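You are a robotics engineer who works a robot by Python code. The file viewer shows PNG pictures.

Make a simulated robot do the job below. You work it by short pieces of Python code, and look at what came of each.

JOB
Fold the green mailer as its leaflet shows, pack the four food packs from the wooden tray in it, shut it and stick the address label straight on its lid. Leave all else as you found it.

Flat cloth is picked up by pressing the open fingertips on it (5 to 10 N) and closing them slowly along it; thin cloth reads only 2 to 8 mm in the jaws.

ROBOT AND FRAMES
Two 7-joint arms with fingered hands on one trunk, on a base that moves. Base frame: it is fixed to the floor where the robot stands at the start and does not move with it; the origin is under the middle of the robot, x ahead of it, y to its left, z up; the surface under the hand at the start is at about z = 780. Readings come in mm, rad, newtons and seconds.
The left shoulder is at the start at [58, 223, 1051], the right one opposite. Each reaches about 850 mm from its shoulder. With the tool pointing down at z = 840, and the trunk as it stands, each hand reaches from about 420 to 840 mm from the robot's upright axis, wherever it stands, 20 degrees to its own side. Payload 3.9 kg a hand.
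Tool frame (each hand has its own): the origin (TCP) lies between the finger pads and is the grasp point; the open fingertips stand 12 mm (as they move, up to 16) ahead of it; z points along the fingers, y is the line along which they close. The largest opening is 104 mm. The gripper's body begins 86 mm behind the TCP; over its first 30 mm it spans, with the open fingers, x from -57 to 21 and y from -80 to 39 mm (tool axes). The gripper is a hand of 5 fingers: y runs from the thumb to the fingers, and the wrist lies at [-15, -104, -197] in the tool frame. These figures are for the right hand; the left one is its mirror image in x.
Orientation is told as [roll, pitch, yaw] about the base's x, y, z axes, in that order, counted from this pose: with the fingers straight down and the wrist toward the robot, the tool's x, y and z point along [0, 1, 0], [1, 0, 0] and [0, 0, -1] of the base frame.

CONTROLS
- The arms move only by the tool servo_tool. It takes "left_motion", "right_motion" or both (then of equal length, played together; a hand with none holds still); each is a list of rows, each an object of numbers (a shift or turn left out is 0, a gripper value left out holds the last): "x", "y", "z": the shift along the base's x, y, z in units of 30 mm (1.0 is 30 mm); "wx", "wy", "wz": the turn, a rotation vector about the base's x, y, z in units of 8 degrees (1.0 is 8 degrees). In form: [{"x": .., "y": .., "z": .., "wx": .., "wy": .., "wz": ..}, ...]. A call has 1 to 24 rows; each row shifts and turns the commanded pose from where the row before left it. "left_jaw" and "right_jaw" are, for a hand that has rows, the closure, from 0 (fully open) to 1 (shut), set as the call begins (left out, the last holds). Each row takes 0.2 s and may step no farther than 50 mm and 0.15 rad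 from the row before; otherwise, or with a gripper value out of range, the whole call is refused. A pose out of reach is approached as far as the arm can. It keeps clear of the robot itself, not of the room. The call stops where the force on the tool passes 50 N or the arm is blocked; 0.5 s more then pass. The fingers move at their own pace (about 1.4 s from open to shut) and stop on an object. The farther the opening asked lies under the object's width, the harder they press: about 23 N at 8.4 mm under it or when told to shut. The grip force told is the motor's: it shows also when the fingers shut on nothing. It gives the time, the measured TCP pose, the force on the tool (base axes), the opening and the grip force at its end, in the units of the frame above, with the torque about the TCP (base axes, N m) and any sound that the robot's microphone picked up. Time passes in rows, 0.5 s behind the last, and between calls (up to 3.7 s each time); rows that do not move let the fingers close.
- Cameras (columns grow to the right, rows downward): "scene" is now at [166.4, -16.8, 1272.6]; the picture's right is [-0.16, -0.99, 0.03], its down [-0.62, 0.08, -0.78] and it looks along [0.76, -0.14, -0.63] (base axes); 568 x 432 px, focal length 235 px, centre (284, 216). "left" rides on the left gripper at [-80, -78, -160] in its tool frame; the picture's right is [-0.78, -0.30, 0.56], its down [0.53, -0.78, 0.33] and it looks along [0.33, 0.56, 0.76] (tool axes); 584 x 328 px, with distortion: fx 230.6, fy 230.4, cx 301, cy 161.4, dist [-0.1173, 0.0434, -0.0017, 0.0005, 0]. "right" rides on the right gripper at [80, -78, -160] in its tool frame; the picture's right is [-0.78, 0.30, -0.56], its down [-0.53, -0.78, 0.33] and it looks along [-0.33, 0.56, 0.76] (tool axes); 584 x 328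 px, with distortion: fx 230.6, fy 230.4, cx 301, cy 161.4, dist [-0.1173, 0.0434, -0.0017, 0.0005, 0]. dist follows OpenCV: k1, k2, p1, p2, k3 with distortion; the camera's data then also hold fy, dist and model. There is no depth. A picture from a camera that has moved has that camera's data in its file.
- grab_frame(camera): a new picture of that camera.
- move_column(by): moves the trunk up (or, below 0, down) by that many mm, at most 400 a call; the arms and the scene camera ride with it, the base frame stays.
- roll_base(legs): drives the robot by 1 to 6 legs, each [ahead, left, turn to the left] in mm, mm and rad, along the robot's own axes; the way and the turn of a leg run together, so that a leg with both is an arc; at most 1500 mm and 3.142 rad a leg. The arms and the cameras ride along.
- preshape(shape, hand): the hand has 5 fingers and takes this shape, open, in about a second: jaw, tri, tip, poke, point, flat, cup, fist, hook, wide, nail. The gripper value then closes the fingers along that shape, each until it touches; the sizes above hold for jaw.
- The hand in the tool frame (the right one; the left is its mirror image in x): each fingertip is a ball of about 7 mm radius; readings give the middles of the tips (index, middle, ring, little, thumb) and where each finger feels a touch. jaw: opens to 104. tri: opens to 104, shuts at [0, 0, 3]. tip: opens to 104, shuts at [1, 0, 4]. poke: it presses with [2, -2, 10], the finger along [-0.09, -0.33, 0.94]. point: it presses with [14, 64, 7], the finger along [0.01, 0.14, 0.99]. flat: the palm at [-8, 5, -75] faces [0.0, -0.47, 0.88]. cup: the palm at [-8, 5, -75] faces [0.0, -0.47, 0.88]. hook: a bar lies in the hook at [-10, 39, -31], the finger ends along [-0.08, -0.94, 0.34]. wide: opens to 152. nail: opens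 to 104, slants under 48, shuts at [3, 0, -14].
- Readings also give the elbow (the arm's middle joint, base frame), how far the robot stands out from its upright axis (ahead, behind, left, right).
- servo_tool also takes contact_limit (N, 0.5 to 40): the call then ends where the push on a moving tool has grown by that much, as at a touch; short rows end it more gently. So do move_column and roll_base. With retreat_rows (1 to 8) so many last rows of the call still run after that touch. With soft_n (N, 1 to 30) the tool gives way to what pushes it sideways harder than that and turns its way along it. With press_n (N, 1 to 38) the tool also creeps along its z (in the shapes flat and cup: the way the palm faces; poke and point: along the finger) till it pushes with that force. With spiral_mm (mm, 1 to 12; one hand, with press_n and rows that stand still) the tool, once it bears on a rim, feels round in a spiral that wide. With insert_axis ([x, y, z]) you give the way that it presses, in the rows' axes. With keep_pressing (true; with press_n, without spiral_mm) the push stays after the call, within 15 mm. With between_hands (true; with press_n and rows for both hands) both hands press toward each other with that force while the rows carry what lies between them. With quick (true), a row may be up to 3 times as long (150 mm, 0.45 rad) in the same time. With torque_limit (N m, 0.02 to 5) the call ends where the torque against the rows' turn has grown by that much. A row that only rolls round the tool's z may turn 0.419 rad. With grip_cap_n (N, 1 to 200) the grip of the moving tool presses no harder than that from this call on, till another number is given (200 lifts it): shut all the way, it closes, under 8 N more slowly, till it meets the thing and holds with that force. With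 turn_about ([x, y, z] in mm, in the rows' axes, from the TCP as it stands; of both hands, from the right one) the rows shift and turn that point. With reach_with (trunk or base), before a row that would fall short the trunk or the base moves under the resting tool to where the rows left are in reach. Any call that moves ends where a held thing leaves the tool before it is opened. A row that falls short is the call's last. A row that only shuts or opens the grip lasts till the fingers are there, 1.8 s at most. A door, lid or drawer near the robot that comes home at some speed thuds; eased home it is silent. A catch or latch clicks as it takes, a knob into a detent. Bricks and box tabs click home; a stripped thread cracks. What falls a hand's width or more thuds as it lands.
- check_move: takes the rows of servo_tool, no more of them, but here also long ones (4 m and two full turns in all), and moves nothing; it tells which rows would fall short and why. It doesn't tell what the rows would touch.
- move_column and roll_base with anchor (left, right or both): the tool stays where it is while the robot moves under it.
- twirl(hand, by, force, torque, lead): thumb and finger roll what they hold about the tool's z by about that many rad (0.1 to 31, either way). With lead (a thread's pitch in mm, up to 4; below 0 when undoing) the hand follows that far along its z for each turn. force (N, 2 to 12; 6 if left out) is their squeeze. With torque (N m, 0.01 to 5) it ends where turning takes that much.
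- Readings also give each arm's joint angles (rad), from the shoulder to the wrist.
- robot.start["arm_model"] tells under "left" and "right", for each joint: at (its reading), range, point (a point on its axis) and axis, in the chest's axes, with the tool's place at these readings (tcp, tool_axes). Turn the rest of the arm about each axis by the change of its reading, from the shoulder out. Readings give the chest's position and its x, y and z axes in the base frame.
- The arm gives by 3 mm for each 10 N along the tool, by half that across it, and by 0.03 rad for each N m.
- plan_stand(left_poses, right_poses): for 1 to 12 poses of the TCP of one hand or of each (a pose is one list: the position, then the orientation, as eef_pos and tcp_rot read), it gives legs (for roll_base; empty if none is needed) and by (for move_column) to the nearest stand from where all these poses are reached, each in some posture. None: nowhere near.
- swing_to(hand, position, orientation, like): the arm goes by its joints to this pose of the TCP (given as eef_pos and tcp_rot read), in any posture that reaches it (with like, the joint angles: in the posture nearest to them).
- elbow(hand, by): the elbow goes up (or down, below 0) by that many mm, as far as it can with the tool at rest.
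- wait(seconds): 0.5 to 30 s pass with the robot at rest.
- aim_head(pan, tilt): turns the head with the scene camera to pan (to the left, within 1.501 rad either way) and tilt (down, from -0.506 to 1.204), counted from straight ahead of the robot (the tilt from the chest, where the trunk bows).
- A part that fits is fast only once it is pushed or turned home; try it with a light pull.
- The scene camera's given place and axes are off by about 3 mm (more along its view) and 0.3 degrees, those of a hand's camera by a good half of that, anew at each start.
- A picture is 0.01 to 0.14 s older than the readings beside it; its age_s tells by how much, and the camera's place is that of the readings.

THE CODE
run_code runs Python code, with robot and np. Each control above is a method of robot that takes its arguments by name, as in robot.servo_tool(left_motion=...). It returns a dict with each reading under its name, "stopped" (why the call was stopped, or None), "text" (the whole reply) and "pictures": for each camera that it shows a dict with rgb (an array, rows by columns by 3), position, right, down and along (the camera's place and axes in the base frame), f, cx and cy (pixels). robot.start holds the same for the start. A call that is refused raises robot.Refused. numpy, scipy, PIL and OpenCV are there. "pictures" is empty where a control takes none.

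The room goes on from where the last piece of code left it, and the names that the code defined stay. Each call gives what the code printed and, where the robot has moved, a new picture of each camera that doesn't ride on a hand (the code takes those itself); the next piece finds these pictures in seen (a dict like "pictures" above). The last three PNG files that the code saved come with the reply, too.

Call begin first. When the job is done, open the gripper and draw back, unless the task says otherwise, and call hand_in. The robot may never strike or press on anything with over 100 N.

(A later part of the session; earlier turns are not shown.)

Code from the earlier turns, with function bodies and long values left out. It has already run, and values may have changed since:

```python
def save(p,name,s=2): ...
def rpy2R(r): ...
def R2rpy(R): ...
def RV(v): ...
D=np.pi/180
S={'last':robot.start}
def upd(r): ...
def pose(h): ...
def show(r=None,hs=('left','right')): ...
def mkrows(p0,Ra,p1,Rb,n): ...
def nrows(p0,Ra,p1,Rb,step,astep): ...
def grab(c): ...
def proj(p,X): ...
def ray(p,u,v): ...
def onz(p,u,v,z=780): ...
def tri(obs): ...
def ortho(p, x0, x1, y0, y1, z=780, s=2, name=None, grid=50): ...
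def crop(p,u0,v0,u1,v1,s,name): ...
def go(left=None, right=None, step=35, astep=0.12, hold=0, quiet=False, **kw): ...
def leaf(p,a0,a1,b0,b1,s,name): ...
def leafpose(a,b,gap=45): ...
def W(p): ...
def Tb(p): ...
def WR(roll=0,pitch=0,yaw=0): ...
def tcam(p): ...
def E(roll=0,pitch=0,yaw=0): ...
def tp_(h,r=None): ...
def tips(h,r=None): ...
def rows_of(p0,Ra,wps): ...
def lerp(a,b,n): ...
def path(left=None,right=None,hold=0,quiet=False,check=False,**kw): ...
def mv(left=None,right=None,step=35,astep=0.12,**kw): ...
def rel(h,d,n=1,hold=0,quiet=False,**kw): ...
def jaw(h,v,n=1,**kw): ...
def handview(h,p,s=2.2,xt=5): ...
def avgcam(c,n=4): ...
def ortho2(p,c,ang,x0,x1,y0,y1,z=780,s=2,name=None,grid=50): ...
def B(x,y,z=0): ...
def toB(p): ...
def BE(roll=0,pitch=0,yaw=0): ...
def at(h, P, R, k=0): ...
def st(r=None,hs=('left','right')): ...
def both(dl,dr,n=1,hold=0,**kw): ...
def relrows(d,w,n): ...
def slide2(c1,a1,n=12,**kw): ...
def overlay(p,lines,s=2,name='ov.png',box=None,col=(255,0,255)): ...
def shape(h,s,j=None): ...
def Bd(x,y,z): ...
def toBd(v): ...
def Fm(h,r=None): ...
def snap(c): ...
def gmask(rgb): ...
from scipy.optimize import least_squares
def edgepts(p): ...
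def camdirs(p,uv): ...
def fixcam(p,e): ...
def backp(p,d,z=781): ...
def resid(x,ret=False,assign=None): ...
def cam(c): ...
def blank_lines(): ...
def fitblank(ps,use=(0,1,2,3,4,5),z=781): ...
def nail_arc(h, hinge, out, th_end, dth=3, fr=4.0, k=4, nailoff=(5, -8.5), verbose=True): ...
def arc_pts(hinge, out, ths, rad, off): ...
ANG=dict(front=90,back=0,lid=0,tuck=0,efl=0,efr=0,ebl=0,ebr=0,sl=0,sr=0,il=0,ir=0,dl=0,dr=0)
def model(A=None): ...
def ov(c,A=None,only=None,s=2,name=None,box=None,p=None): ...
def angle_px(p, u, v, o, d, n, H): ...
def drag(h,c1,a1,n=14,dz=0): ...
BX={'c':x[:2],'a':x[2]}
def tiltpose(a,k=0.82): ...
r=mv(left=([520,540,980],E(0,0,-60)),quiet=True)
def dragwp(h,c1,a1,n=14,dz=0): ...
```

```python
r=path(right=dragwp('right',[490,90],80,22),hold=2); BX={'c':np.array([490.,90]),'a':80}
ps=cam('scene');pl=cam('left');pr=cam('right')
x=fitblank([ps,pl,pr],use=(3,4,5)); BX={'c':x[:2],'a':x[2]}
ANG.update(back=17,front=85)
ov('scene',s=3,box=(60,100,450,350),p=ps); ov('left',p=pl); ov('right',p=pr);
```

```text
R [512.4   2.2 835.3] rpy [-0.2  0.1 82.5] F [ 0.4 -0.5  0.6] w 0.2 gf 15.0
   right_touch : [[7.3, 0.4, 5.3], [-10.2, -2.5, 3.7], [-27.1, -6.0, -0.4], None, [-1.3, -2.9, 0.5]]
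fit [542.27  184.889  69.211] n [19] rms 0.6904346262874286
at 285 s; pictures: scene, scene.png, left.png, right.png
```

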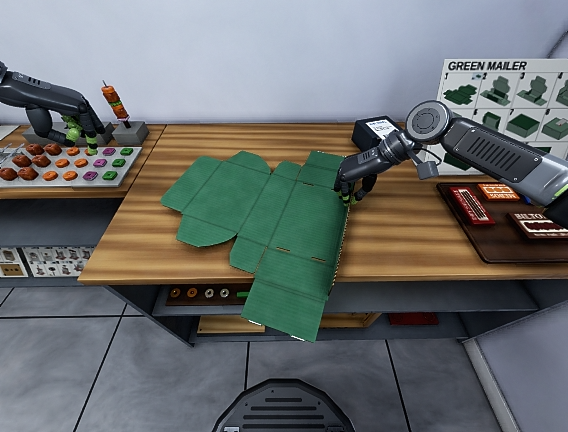

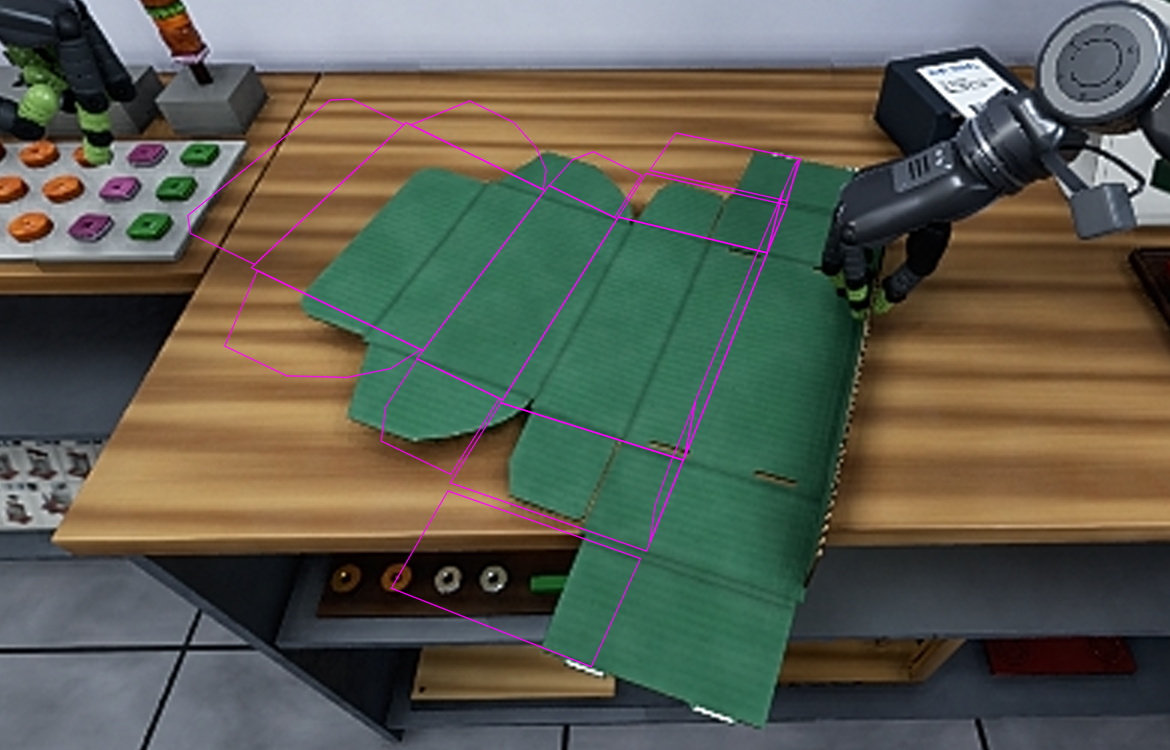

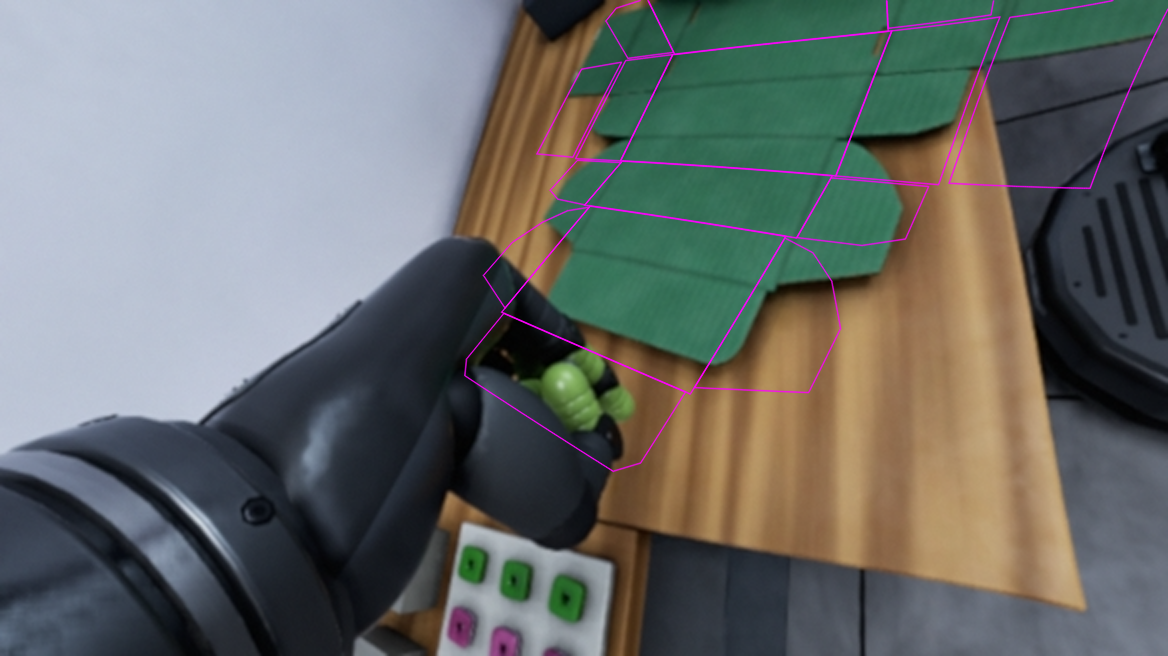

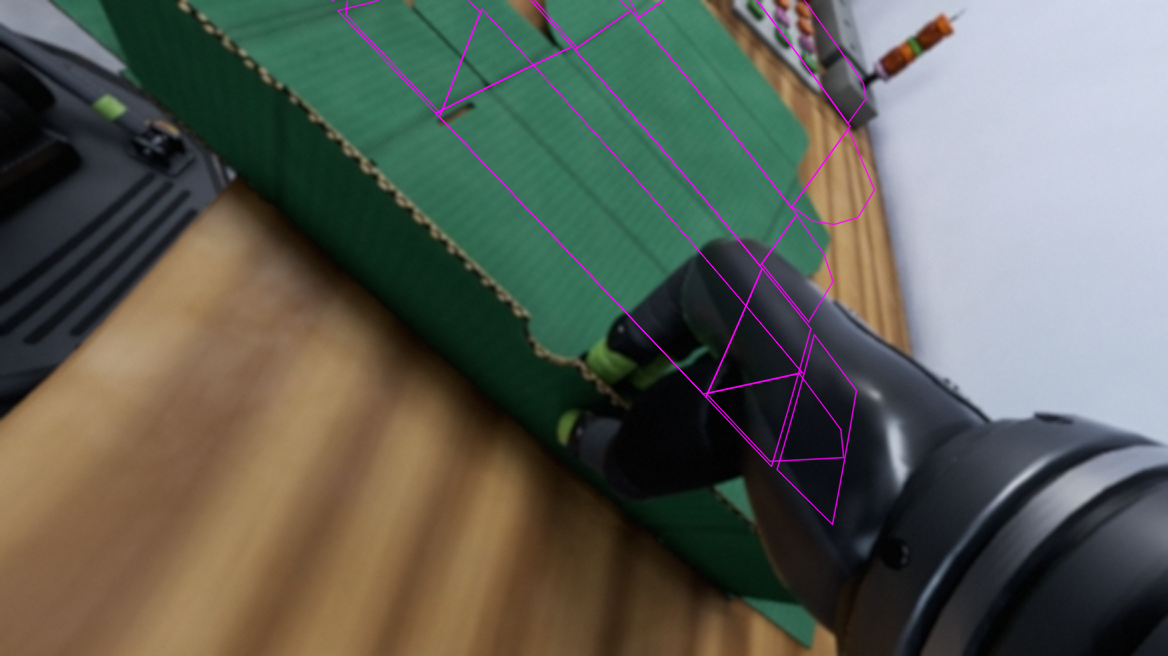

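```python
def ppt(A,name,a,b):
    # point on a panel: a along the panel from its hinge, b along the hinge
    M=model(A)
    if name=='base': return np.array([a,b,2.])
    if name in M and isinstance(a,str): return M[name][b]
    o,d,n=model.FR[name]
    if name in ('front','back','lid','tuck'): ax=np.array([0,1.,0])
    elif name[0] in 'si': ax=np.array([1.,0,0])
    elif name[0]=='e': ax=model.FR['front' if name[1]=='f' else 'back'][1]
    else: ax=model.FR['lid'][1]
    return o+d*a+ax*b
def mfit(obs,free=(),pose=True):
    x0=np.r_[BX['c'],BX['a'],[ANG[k] for k in free]]
    def res(x):
        A=dict(zip(free,x[3:])); out=[]
        for p,u,v,*pt in obs:
            X=np.array([x[0],x[1],780])+RV([0,0,x[2]*D])@ppt(A,*pt); out+=list(proj(p,X)[0]-[u,v])
        return np.r_[out,(x-x0)[:3]*(0.003 if pose else 10),(x-x0)[3:]*0.003]
    s=least_squares(res,x0); x=s.x
    print('pose',x[:3],dict(zip(free,np.round(x[3:],1))),'res',np.round(s.fun[:2*len(obs)],1))
    BX['c']=x[:2].copy(); BX['a']=x[2]; ANG.update(dict(zip(free,x[3:])))
def px(u,v,s=2,box=(0,0)): return ((u+0.5)/s-0.5+box[0],(v+0.5)/s-0.5+box[1])
BX={'c':np.array([490.,90]),'a':76}
q=lambda u,v:px(u,v,3,(60,100))
mfit([(ps,*q(776,477),'base',-42,116.5),(ps,*q(668,447),'base',42,116.5),(ps,*q(742,252),'base',42,-116.5),
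      (pl,*px(765,291),'lid',155.5,110),(pl,*px(572,246),'lid',155.5,-110),(pl,*px(838,141),'back',77.5,113),(ps,*q(530,402),'back',77.5,115),(ps,*q(370,343),'lid',155.5,110),(ps,*q(303,300),'tuck',68,104),(pl,*px(725,360),'tuck',68,104)],free=('back','lid','tuck'))
ov('scene',s=3,box=(60,100,450,350),p=ps); ov('left',p=pl);
```

```text
pose [504.307  85.928  70.294] {'back': np.float64(4.4), 'lid': np.float64(2.4), 'tuck': np.float64(5.7)} res [-0.1  0.5  0.7  0.2  1.8  0.5  1.1 -0.   0.7  1.4 -0.6 -0.1  2.2  0.4 -0.7 -2.  -1.4  0.4 -1.2  0.7]
at 285 s; pictures: scene.png, left.png
```

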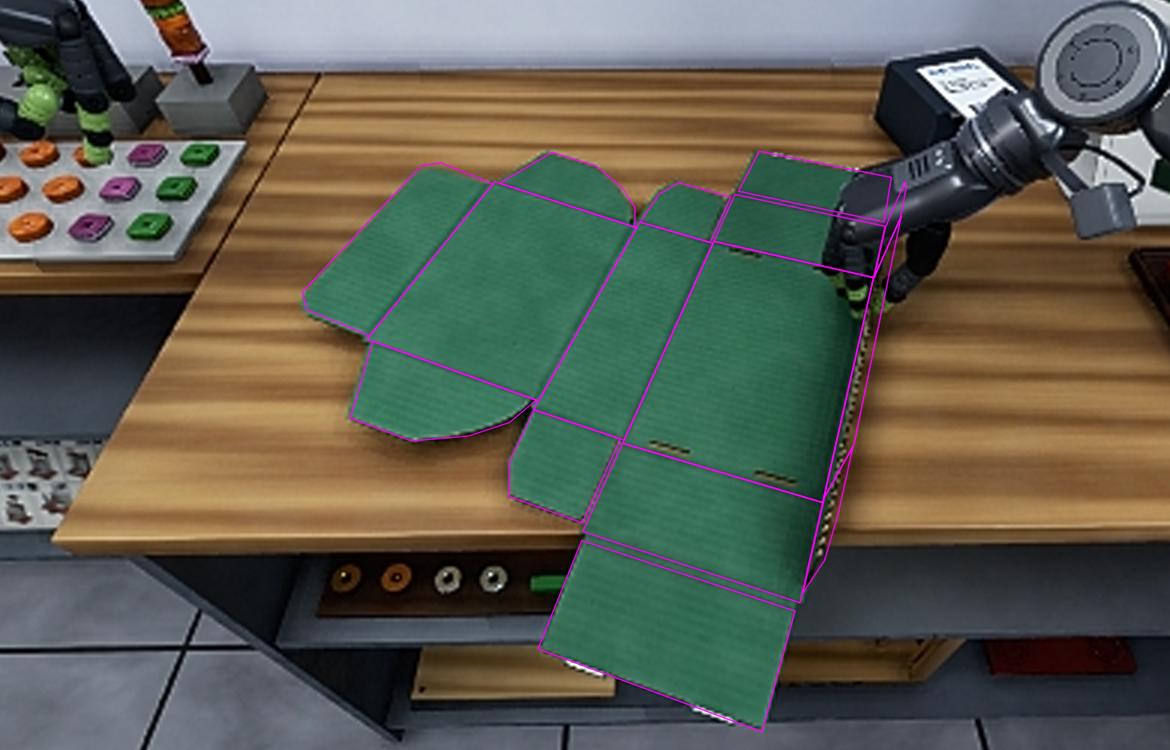

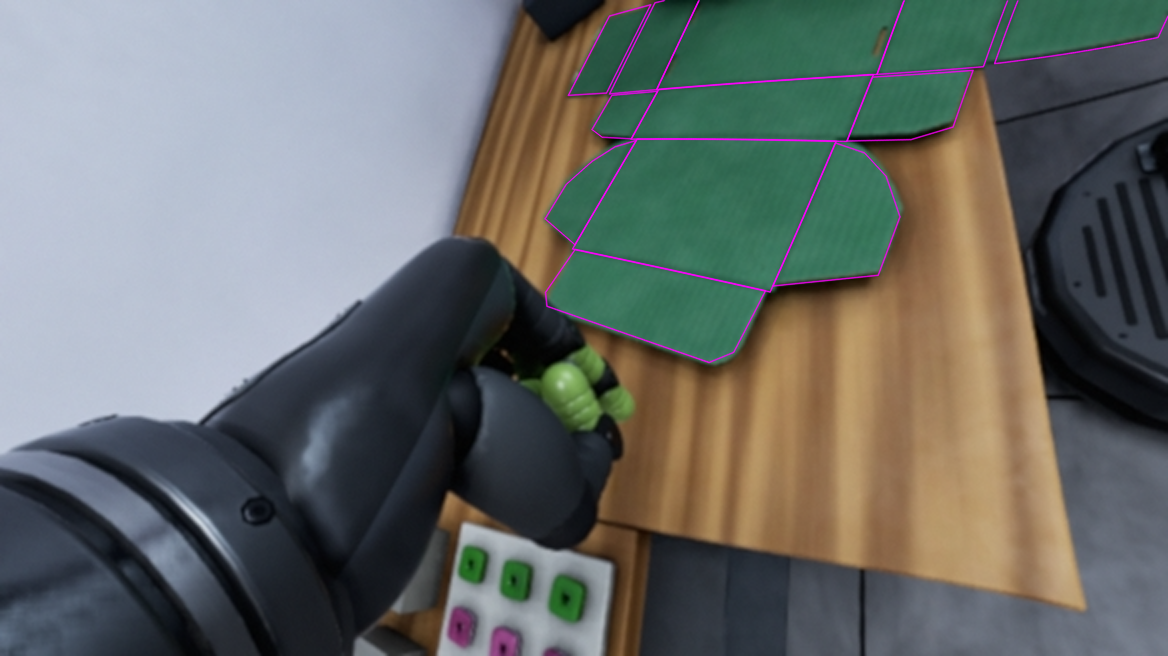

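```python
r=path(right=dragwp('right',[480,60],88,10),hold=2); BX={'c':np.array([480.,60]),'a':88}
r=jaw('right',0.0,n=6,grip_cap_n=200)
ps=cam('scene');pl=cam('left')
ov('scene',s=3,box=(60,100,450,400),p=ps); ov('left',p=pl);
```

```text
R [513.5 -16.6 834.9] rpy [ -0.3  -0.2 100.1] F [ 0.4 -0.2 -0. ] w 0.2 gf 15.1
   right_touch : [[7.3, -0.8, 3.3], [-9.8, -3.7, 2.3], [-25.8, -7.1, -0.3], None, [-0.9, -5.4, 1.9]]
at 293 s; pictures: scene, scene.png, left.png
```

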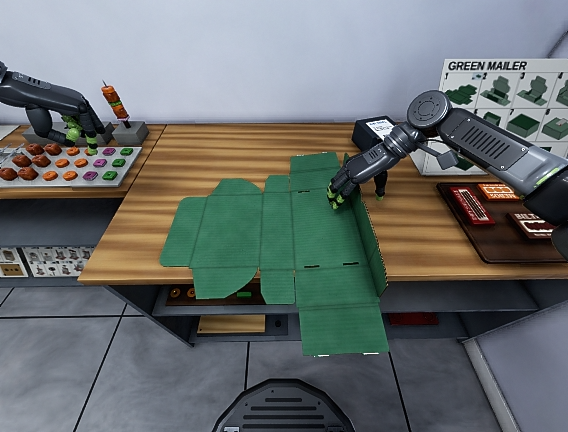

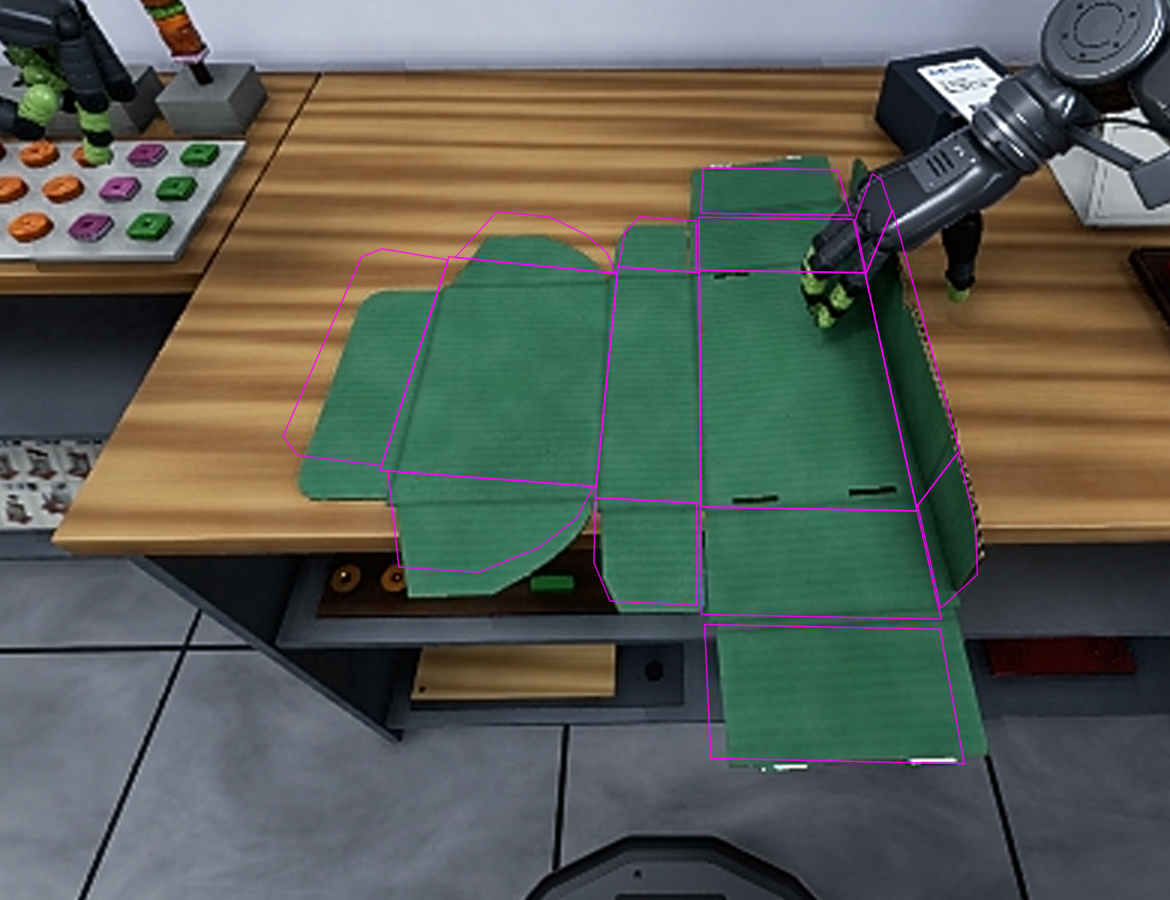

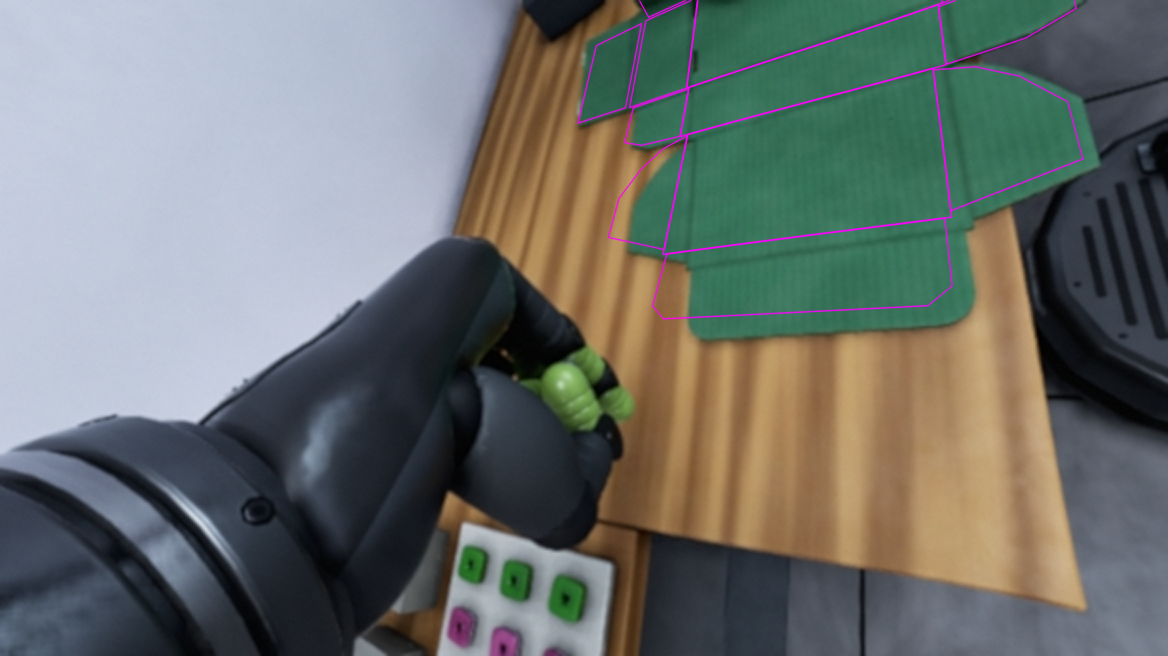

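```python
BX={'c':np.array([484.,60]),'a':92}
r=mv(right=(B(-72,0,56),BE(0,0,0)),step=10)
r=mv(right=(B(-72,0,22),BE(0,0,0)),step=6,hold=2)
r=rel('right',[0,0,-12],n=6,contact_limit=3)
ps=cam('scene');pl=cam('left')
ANG.update(back=17,lid=0,tuck=0)
ov('scene',s=3,box=(60,100,450,400),p=ps); ov('left',p=pl);
```

```text
R [485.9 -11.6 836.5] rpy [ 0.1  0.3 92. ] F [ 0.1 -0.5 -0.1] w 98.3 gf 0.0
R [485.8 -11.7 801.8] rpy [-0.5 -0.1 92. ] F [-0.3 -0.2  0.2] w 98.3 gf 0.1
STOPPED: stopped in row 6 (right hand): the force on the tool changed by as much as was asked; the commanded pose now l
R [486.3 -12.3 794.3] rpy [-0.5 -0.2 92.1] F [ 0.4 -0.7  0.1] w 98.3 gf 0.1
   right_touch : [None, [-6.6, 61.9, 11.8], None, None, None]
at 298 s; pictures: scene, scene.png, left.png
```

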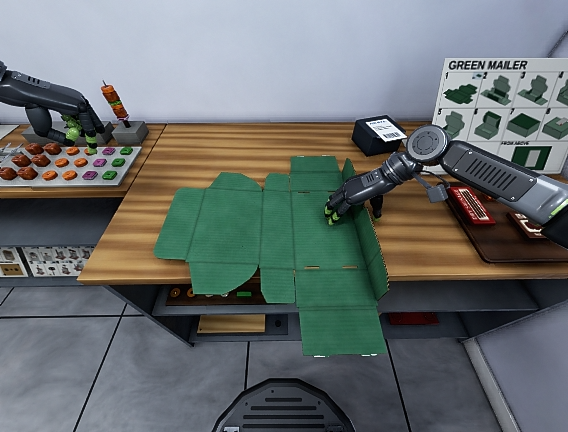

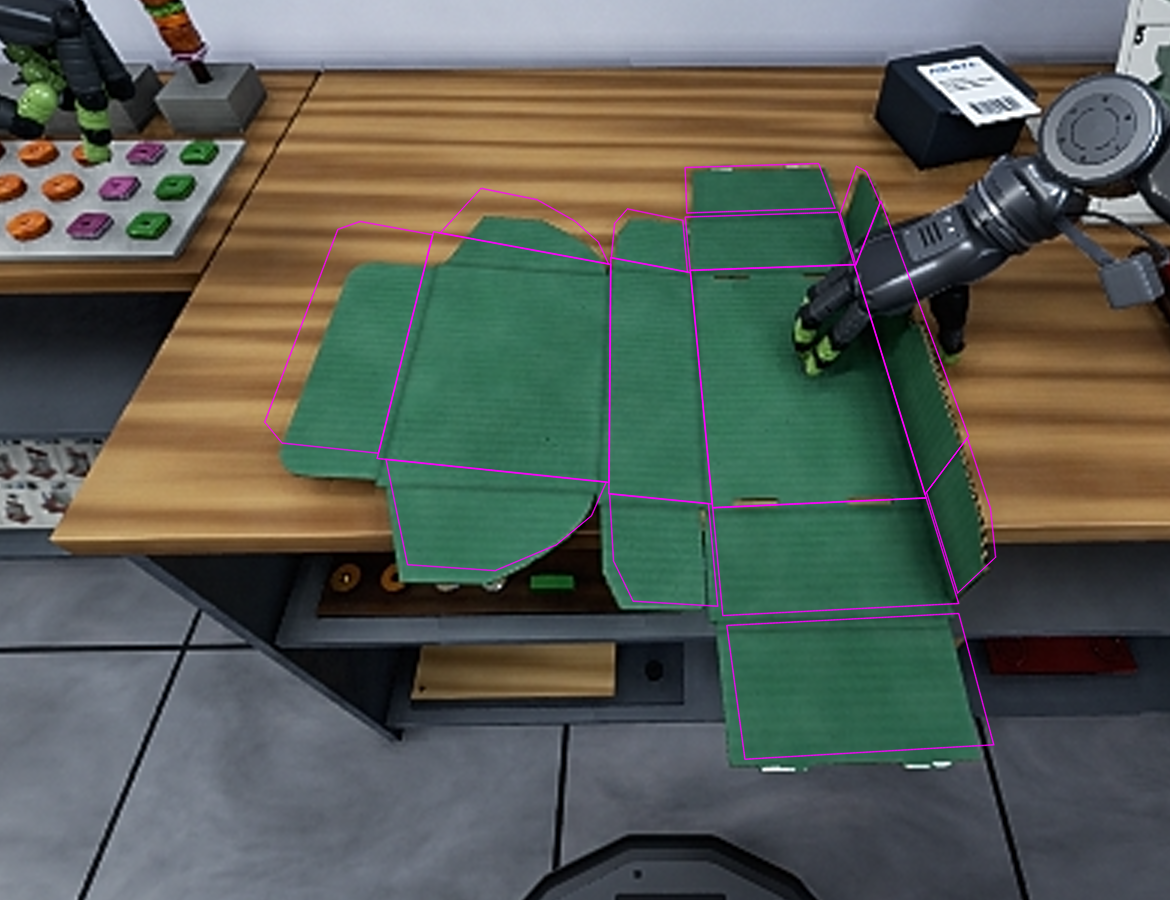

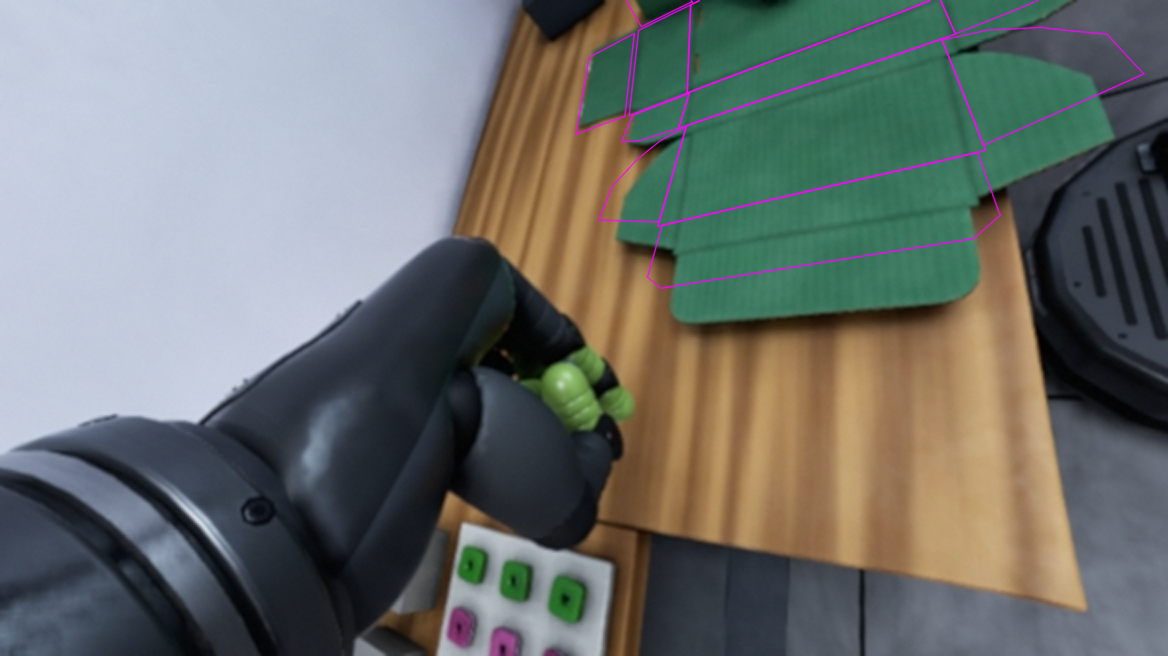

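```python
r=rel('right',[0,0,0],n=8,press_n=8,keep_pressing=True)
ps=cam('scene');pl2=cam('left')
mfit([(ps,*q(755,500),'base',42,116.5),(ps,*q(870,500),'base',-42,116.5),(ps,*q(731,277),'base',42,-116.5),
      (pl,*px(976,204),'lid',155.5,110),(pl,*px(677,251),'lid',155.5,-110),(pl,*px(955,55),'back',77.5,113),(ps,*q(598,492),'back',77.5,115),(ps,*q(378,481),'lid',155.5,110),(ps,*q(284,471),'tuck',68,104),(pl,*px(971,293),'tuck',68,104),(pl,*px(676,318),'tuck',68,-104)],free=('back','lid','tuck'))
print(ppt({},'tuck',72,0))
r=mv(left=(B(470,30,150),BE(0,-15,-170)),check=True)
r=mv(left=(B(470,30,150),BE(0,-15,-170)))
shape('left','flat',0); print(S['last']['left_fingertips'])
ov('left');
```

```text
R [487.2 -12.8 793. ] rpy [-0.8 -1.3 92. ] F [-0.4 -1.4  7.4] w 98.3 gf 0.2
   right_still pressing with : 8
   right_touch : [None, [-6.8, 62.1, 12.8], None, None, None]
pose [474.497  59.473  89.702] {'back': np.float64(8.6), 'lid': np.float64(-2.0), 'tuck': np.float64(-2.8)} res [ 0.5  1.5  0.3  1.1  1.4  0.7 -1.4 -0.1 -0.4 -0.  -3.3 -0.8  0.7  1.7  0.2 -0.1 -0.6 -0.1  2.7  1.3 -1.3  0.8]
[381.968   0.     35.195]
every row is in reach
left fingertips at the last pose, as now bent (base frame): [[627.0, 291.0, 928.0], [642.0, 304.0, 975.0], [659.0, 306.0, 982.0], [671.0, 305.0, 989.0], [627.0, 307.0, 970.0]]
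L [446.8 530.2 931.7] rpy [  0.1 -15.2 -80. ] F [-0.2 -0.6 -0.2] w 0.1 gf 0.0
   right_still pressing with : 8
   right_touch : [None, [-7.3, 62.1, 11.6], None, None, None]
[[-11.1, 95.9, -24.1], [10.8, 106.4, -20.0], [32.3, 98.1, -24.3], [56.3, 75.7, -36.2], [-41.5, 55.4, -47.0]]
at 304 s; pictures: scene, left.png
```

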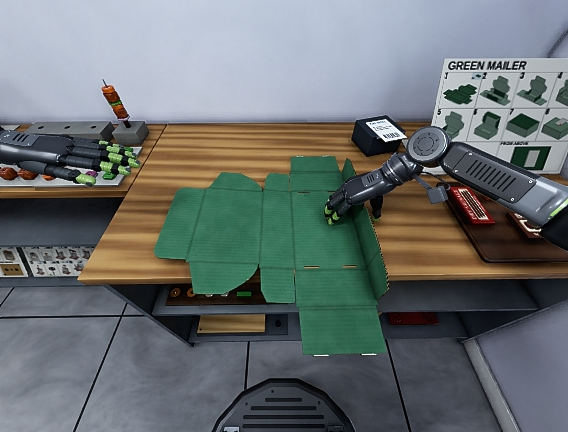

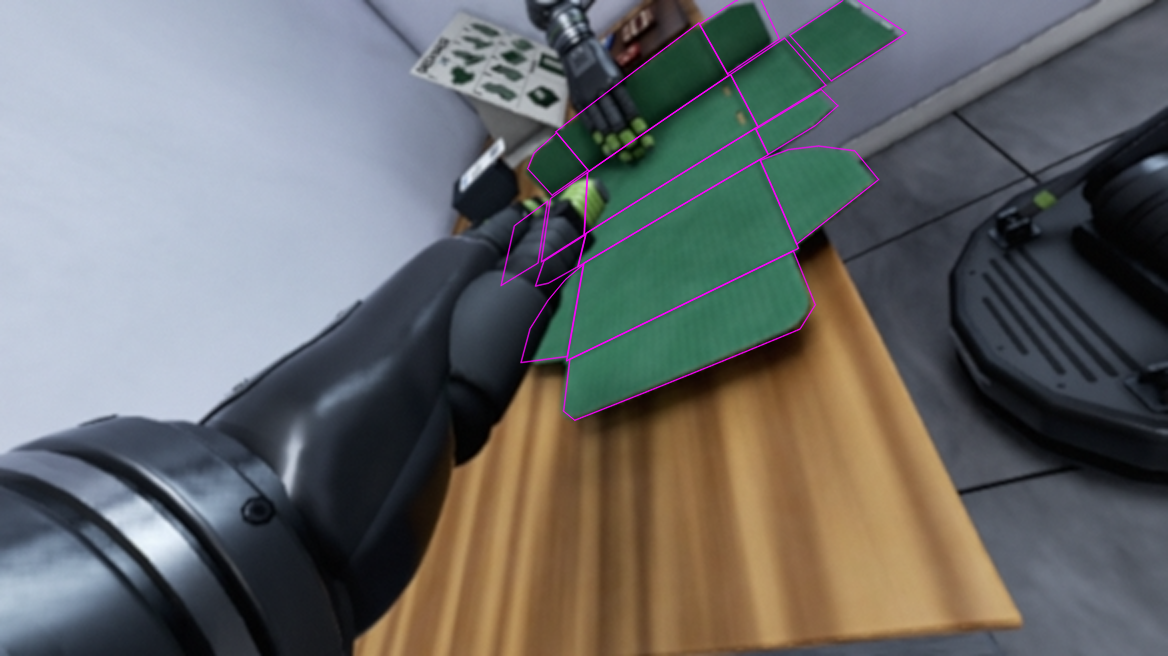

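```python
Rf=BE(0,-20,-172)
r=mv(left=at('left',B(420,-5,60),Rf,1),quiet=True)
r=mv(left=at('left',B(405,-5,14),Rf,1),step=12,hold=1); print(toB(tips('left')[1]))
r=mv(left=at('left',B(362,-5,14),Rf,1),step=8,hold=2); print(toB(tips('left')[1]))
save(cam('left'),'l1.png')
ths=np.arange(6,47,2.5); P=arc_pts((79,-5,1),(1,0,0),ths,np.interp(ths,[6,20,46],[280,255,200]),9)
r=path(left=[at('left',B(*q_),Rf,1) for q_ in P],hold=3); st(r); print(toB(tips('left')[1]),Fm('left'))
ov('scene',dict(back=46,lid=0,tuck=0),s=3,box=(60,100,450,400));
```

```text
L [458.3 555.7 736.7] rpy [  0.1 -20.1 -82.5] F [-0.4  0.2 -0.3] w 0.0 gf 0.0
   right_still pressing with : 8
   right_touch : [None, [-7.2, 62.2, 11.6], None, None, None]
[405.384  -4.54   12.085]
L [459.3 512.5 739.5] rpy [ -0.4 -20.  -82.3] F [-0.2 -0.2  0. ] w 0.0 gf 0.1
   right_still pressing with : 8
   right_touch : [None, [-7.9, 61.9, 10.4], None, None, None]
[362.232  -6.248  14.607]
L [456.2 375.1 863.9] rpy [  0.1 -19.9 -81.9] F [ 0.2  1.4 -1. ] w 0.0 gf 0.2
   left_touch : [None, [6.2, 113.4, -17.5], None, None, None]
   right_still pressing with : 8
   right_touch : [None, [-7.7, 62.3, 11.4], None, None, None]
L [456.2 375.1 863.9] rpy [  0.1 -19.9 -81.9] F [ 0.2  1.4 -1. ] w 0.0 gf 0.2
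R [487.3 -12.3 792.7] rpy [-0.7 -1.1 92.2] F [-0.9 -1.   7.8] w 98.2 gf 0.1
   left_touch : [None, [6.2, 113.4, -17.5], None, None, None]
   right_still pressing with : 8
   right_touch : [None, [-7.7, 62.3, 11.4], None, None, None]
[226.004  -5.    135.426] [ 1.401 -0.179 -0.99 ]
at 314 s; pictures: scene, l1.png, scene.png
```

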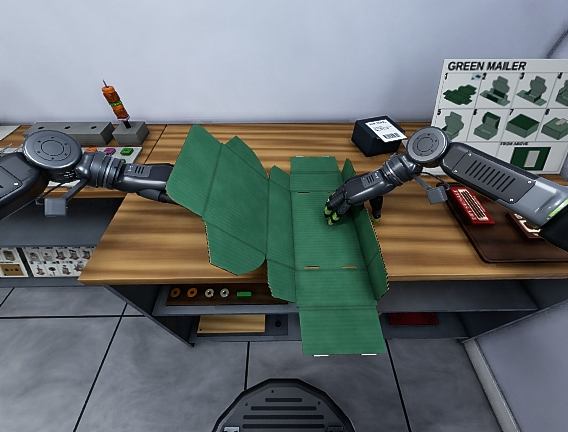

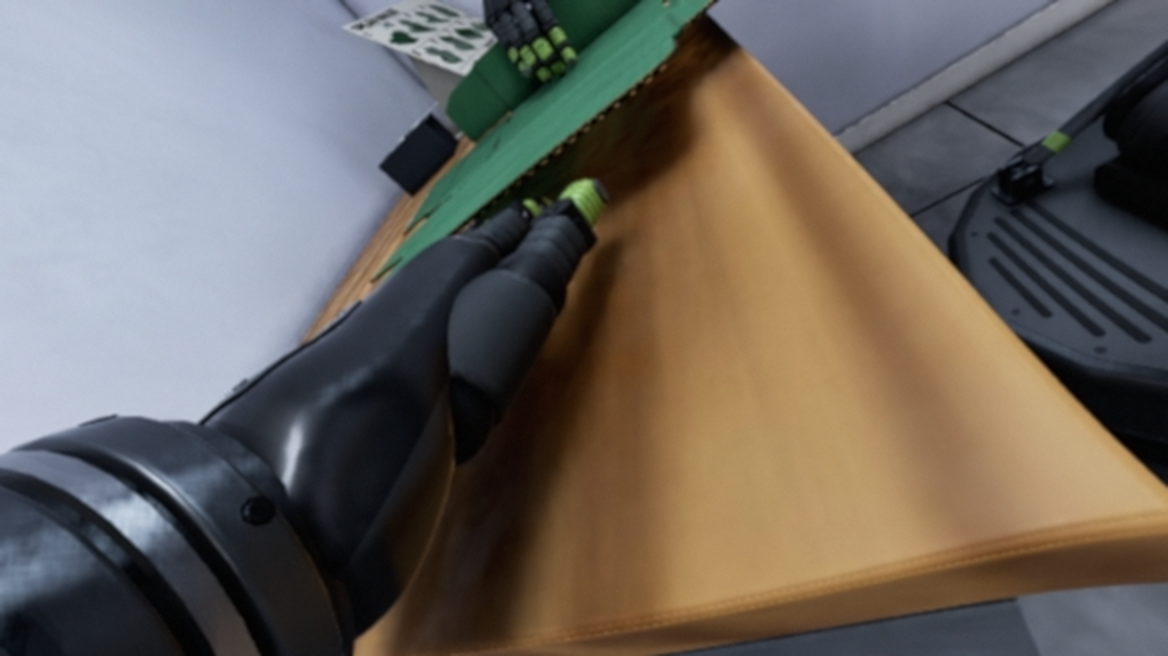

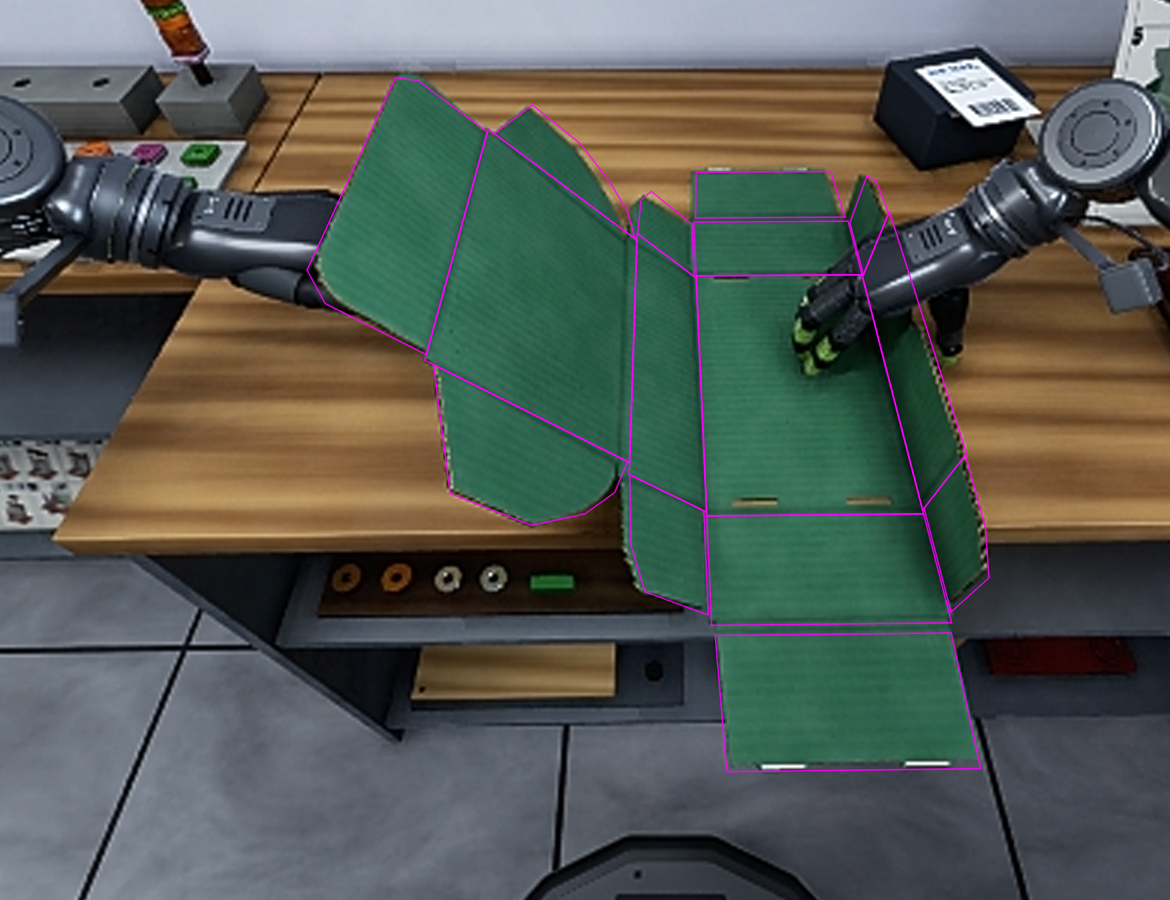

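```python
ths=np.arange(49,113,3); P=arc_pts((79,-5,1),(1,0,0),ths,np.interp(ths,[46,80,112],[200,125,100]),9)
r=path(left=[at('left',B(*q_),Rf,1) for q_ in P],hold=2); st(r); print(toB(tips('left')[1]),Fm('left'))
ths=np.arange(115,130,3); P=arc_pts((79,-5,1),(1,0,0),ths,100,9)
r=path(left=[at('left',B(*q_),Rf,1) for q_ in P],hold=5); st(r); print(toB(tips('left')[1]),Fm('left'))
ov('scene',dict(back=127,lid=0,tuck=0),s=3,box=(100,60,500,400));
```

```text
L [454.1 198.4 826.4] rpy [  0.  -20.3 -82.4] F [0.2 1.7 1.4] w 0.0 gf 0.0
   left_touch : [None, [7.9, 112.4, -16.8], None, None, None]
   right_still pressing with : 8
   right_touch : [None, [-8.7, 62.5, 11.0], None, None, None]
L [454.1 198.4 826.4] rpy [  0.  -20.3 -82.4] F [0.2 1.7 1.4] w 0.0 gf 0.0
R [487.4 -12.4 792.5] rpy [-0.7 -1.1 92.2] F [-0.4 -0.   7.2] w 97.8 gf 0.1
   left_touch : [None, [7.9, 112.4, -16.8], None, None, None]
   right_still pressing with : 8
   right_touch : [None, [-8.7, 62.5, 11.0], None, None, None]
[ 48.713  -2.941 100.546] [ 1.682 -0.212  1.44 ]
L [458.2 176.9 813.1] rpy [  0.2 -19.7 -82.6] F [-0.9  1.6  1.2] w 0.0 gf 0.1
   left_touch : [None, [10.0, 109.8, -14.9], None, None, None]
   right_still pressing with : 8
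   right_touch : [None, [-7.6, 62.3, 10.7], None, None, None]
L [458.2 176.9 813.1] rpy [  0.2 -19.7 -82.6] F [-0.9  1.6  1.2] w 0.0 gf 0.1
R [487.  -12.5 792.7] rpy [-0.8 -1.3 92. ] F [ 0.3 -0.2  8.2] w 98.0 gf 0.0
   left_touch : [None, [10.0, 109.8, -14.9], None, None, None]
   right_still pressing with : 8
   right_touch : [None, [-7.6, 62.3, 10.7], None, None, None]
[26.66  -6.452 87.803] [1.631 0.926 1.19 ]
at 321 s; pictures: scene, scene.png
```

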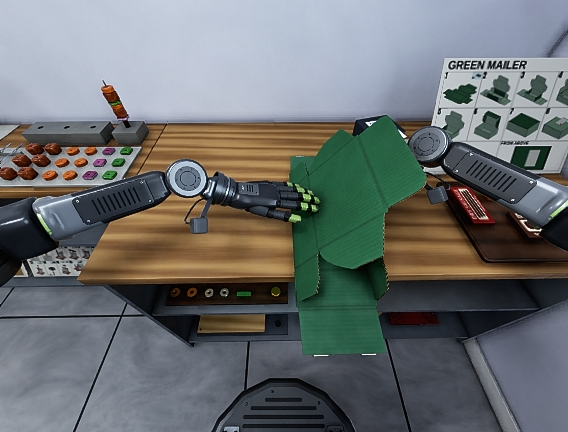

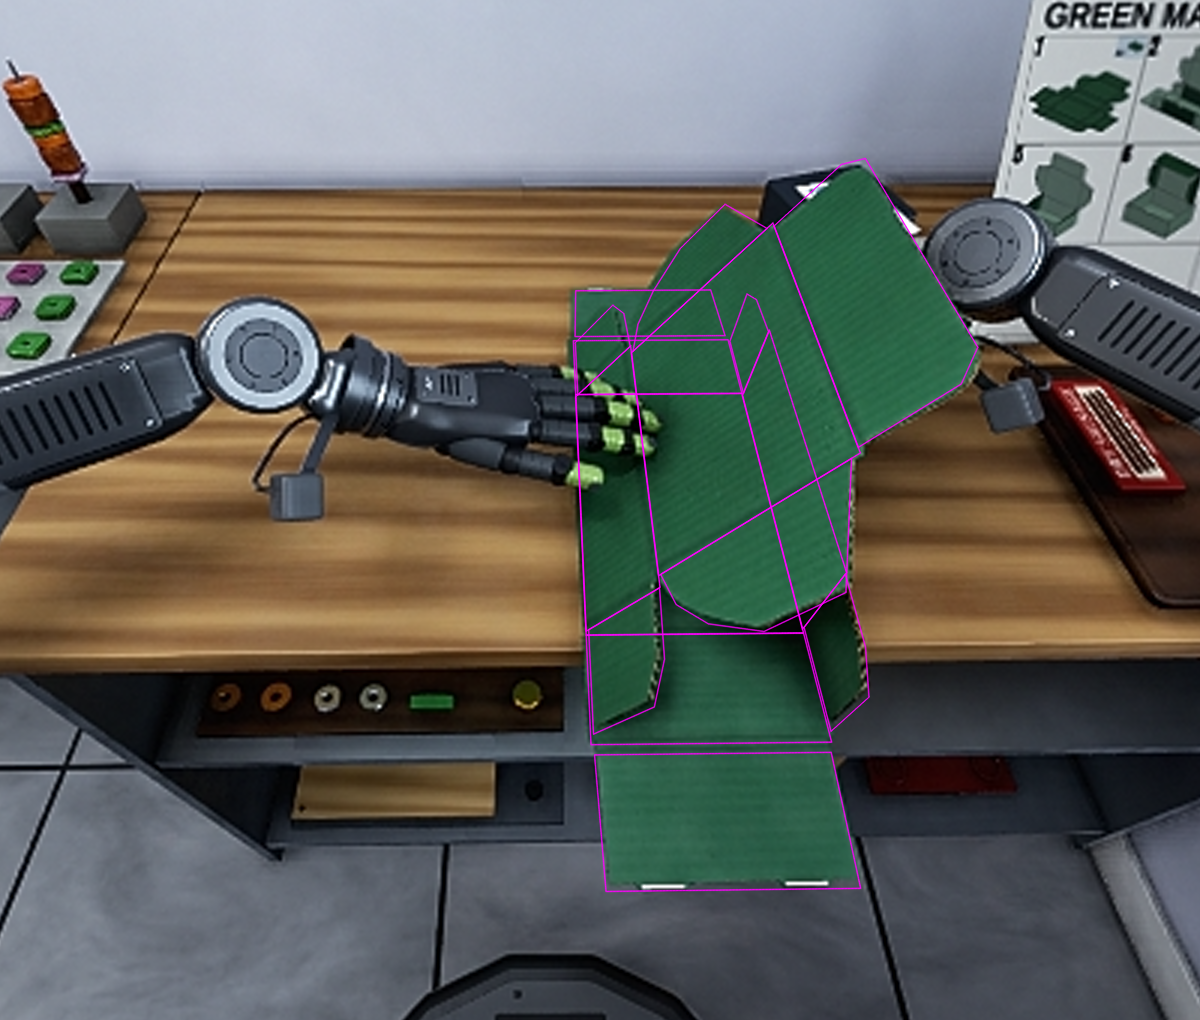

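```python
r=upd(robot.wait(seconds=5)); print(Fm('left'))
ths=np.arange(122,64,-4); P=arc_pts((79,-5,1),(1,0,0),ths,100,9)
r=path(left=[at('left',B(*q_),Rf,1) for q_ in P],hold=3); st(r); print(toB(tips('left')[1]),Fm('left'))
ps=ov('scene',dict(back=90,lid=0,tuck=0),s=3,box=(100,60,500,400));
```

```text
[1.034 0.433 1.28 ]
L [456.1 277.7 812.6] rpy [  0.1 -19.8 -82.5] F [-0.   0.3 -0.1] w 0.0 gf 0.1
   right_still pressing with : 8
   right_touch : [None, [-7.7, 62.0, 11.0], None, None, None]
L [456.1 277.7 812.6] rpy [  0.1 -19.8 -82.5] F [-0.   0.3 -0.1] w 0.0 gf 0.1
R [487.4 -12.2 792.6] rpy [-0.8 -1.3 92.1] F [-0.5  0.8  8.2] w 98.2 gf 0.1
   right_still pressing with : 8
   right_touch : [None, [-7.7, 62.0, 11.0], None, None, None]
[127.827  -3.705  87.47 ] [ 0.323  0.02  -0.07 ]
at 330 s; pictures: scene, scene.png
```

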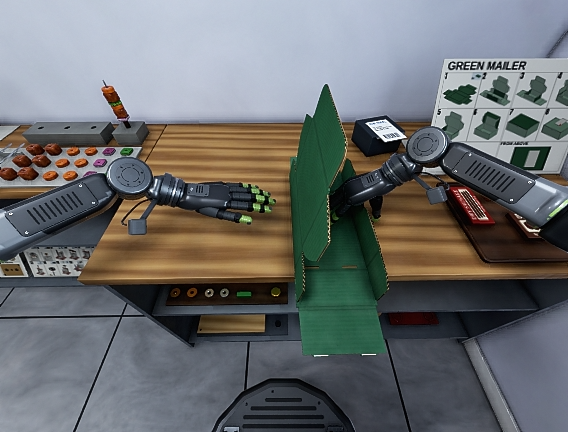

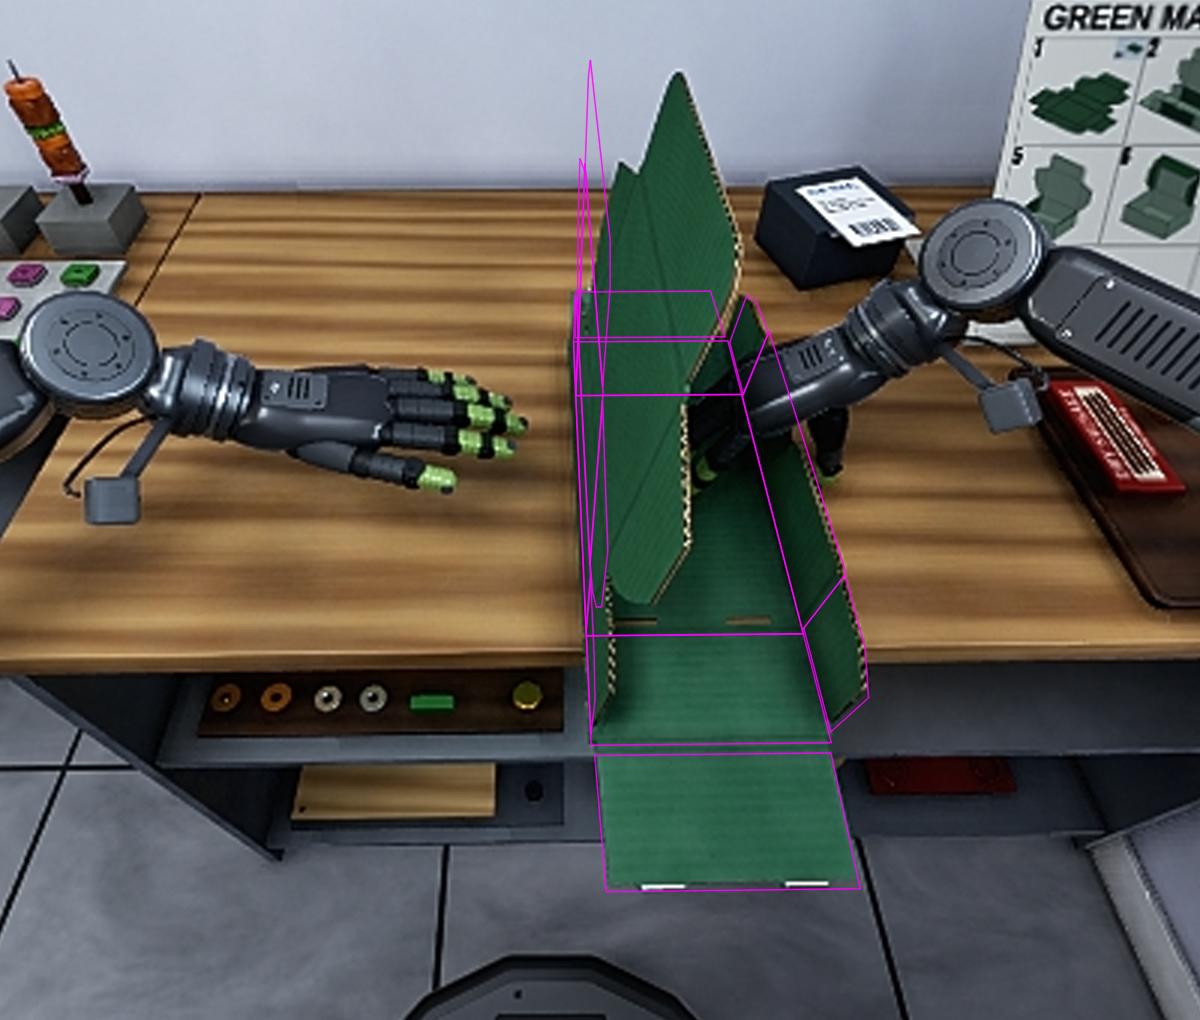

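```python
q=lambda u,v:px(u,v,3,(100,60))
ANG.update(back=100,lid=0,tuck=0)
mfit([(ps,*q(678,72),'tuck',72,-94),(ps,*q(739,255),'tuck',72,94),(ps,*q(690,385),'lid',155.5,110),(ps,*q(641,175),'lid',155.5,-110),(ps,*q(610,580),'back',77.5,121),(ps,*q(688,548),'dl',70,124)],free=('back','lid','tuck'),pose=False)
r=upd(robot.wait(seconds=25))
ps=ov('scene',s=3,box=(100,60,500,400));
```

```text
pose [474.503  59.474  89.749] {'back': np.float64(99.8), 'lid': np.float64(0.8), 'tuck': np.float64(-0.2)} res [ 1.2 -1.1 -0.4 -2.1 -0.8  3.2  1.4 -1.7  0.2 -1.  -0.7  1.9]
at 355 s; pictures: scene, scene.png
```

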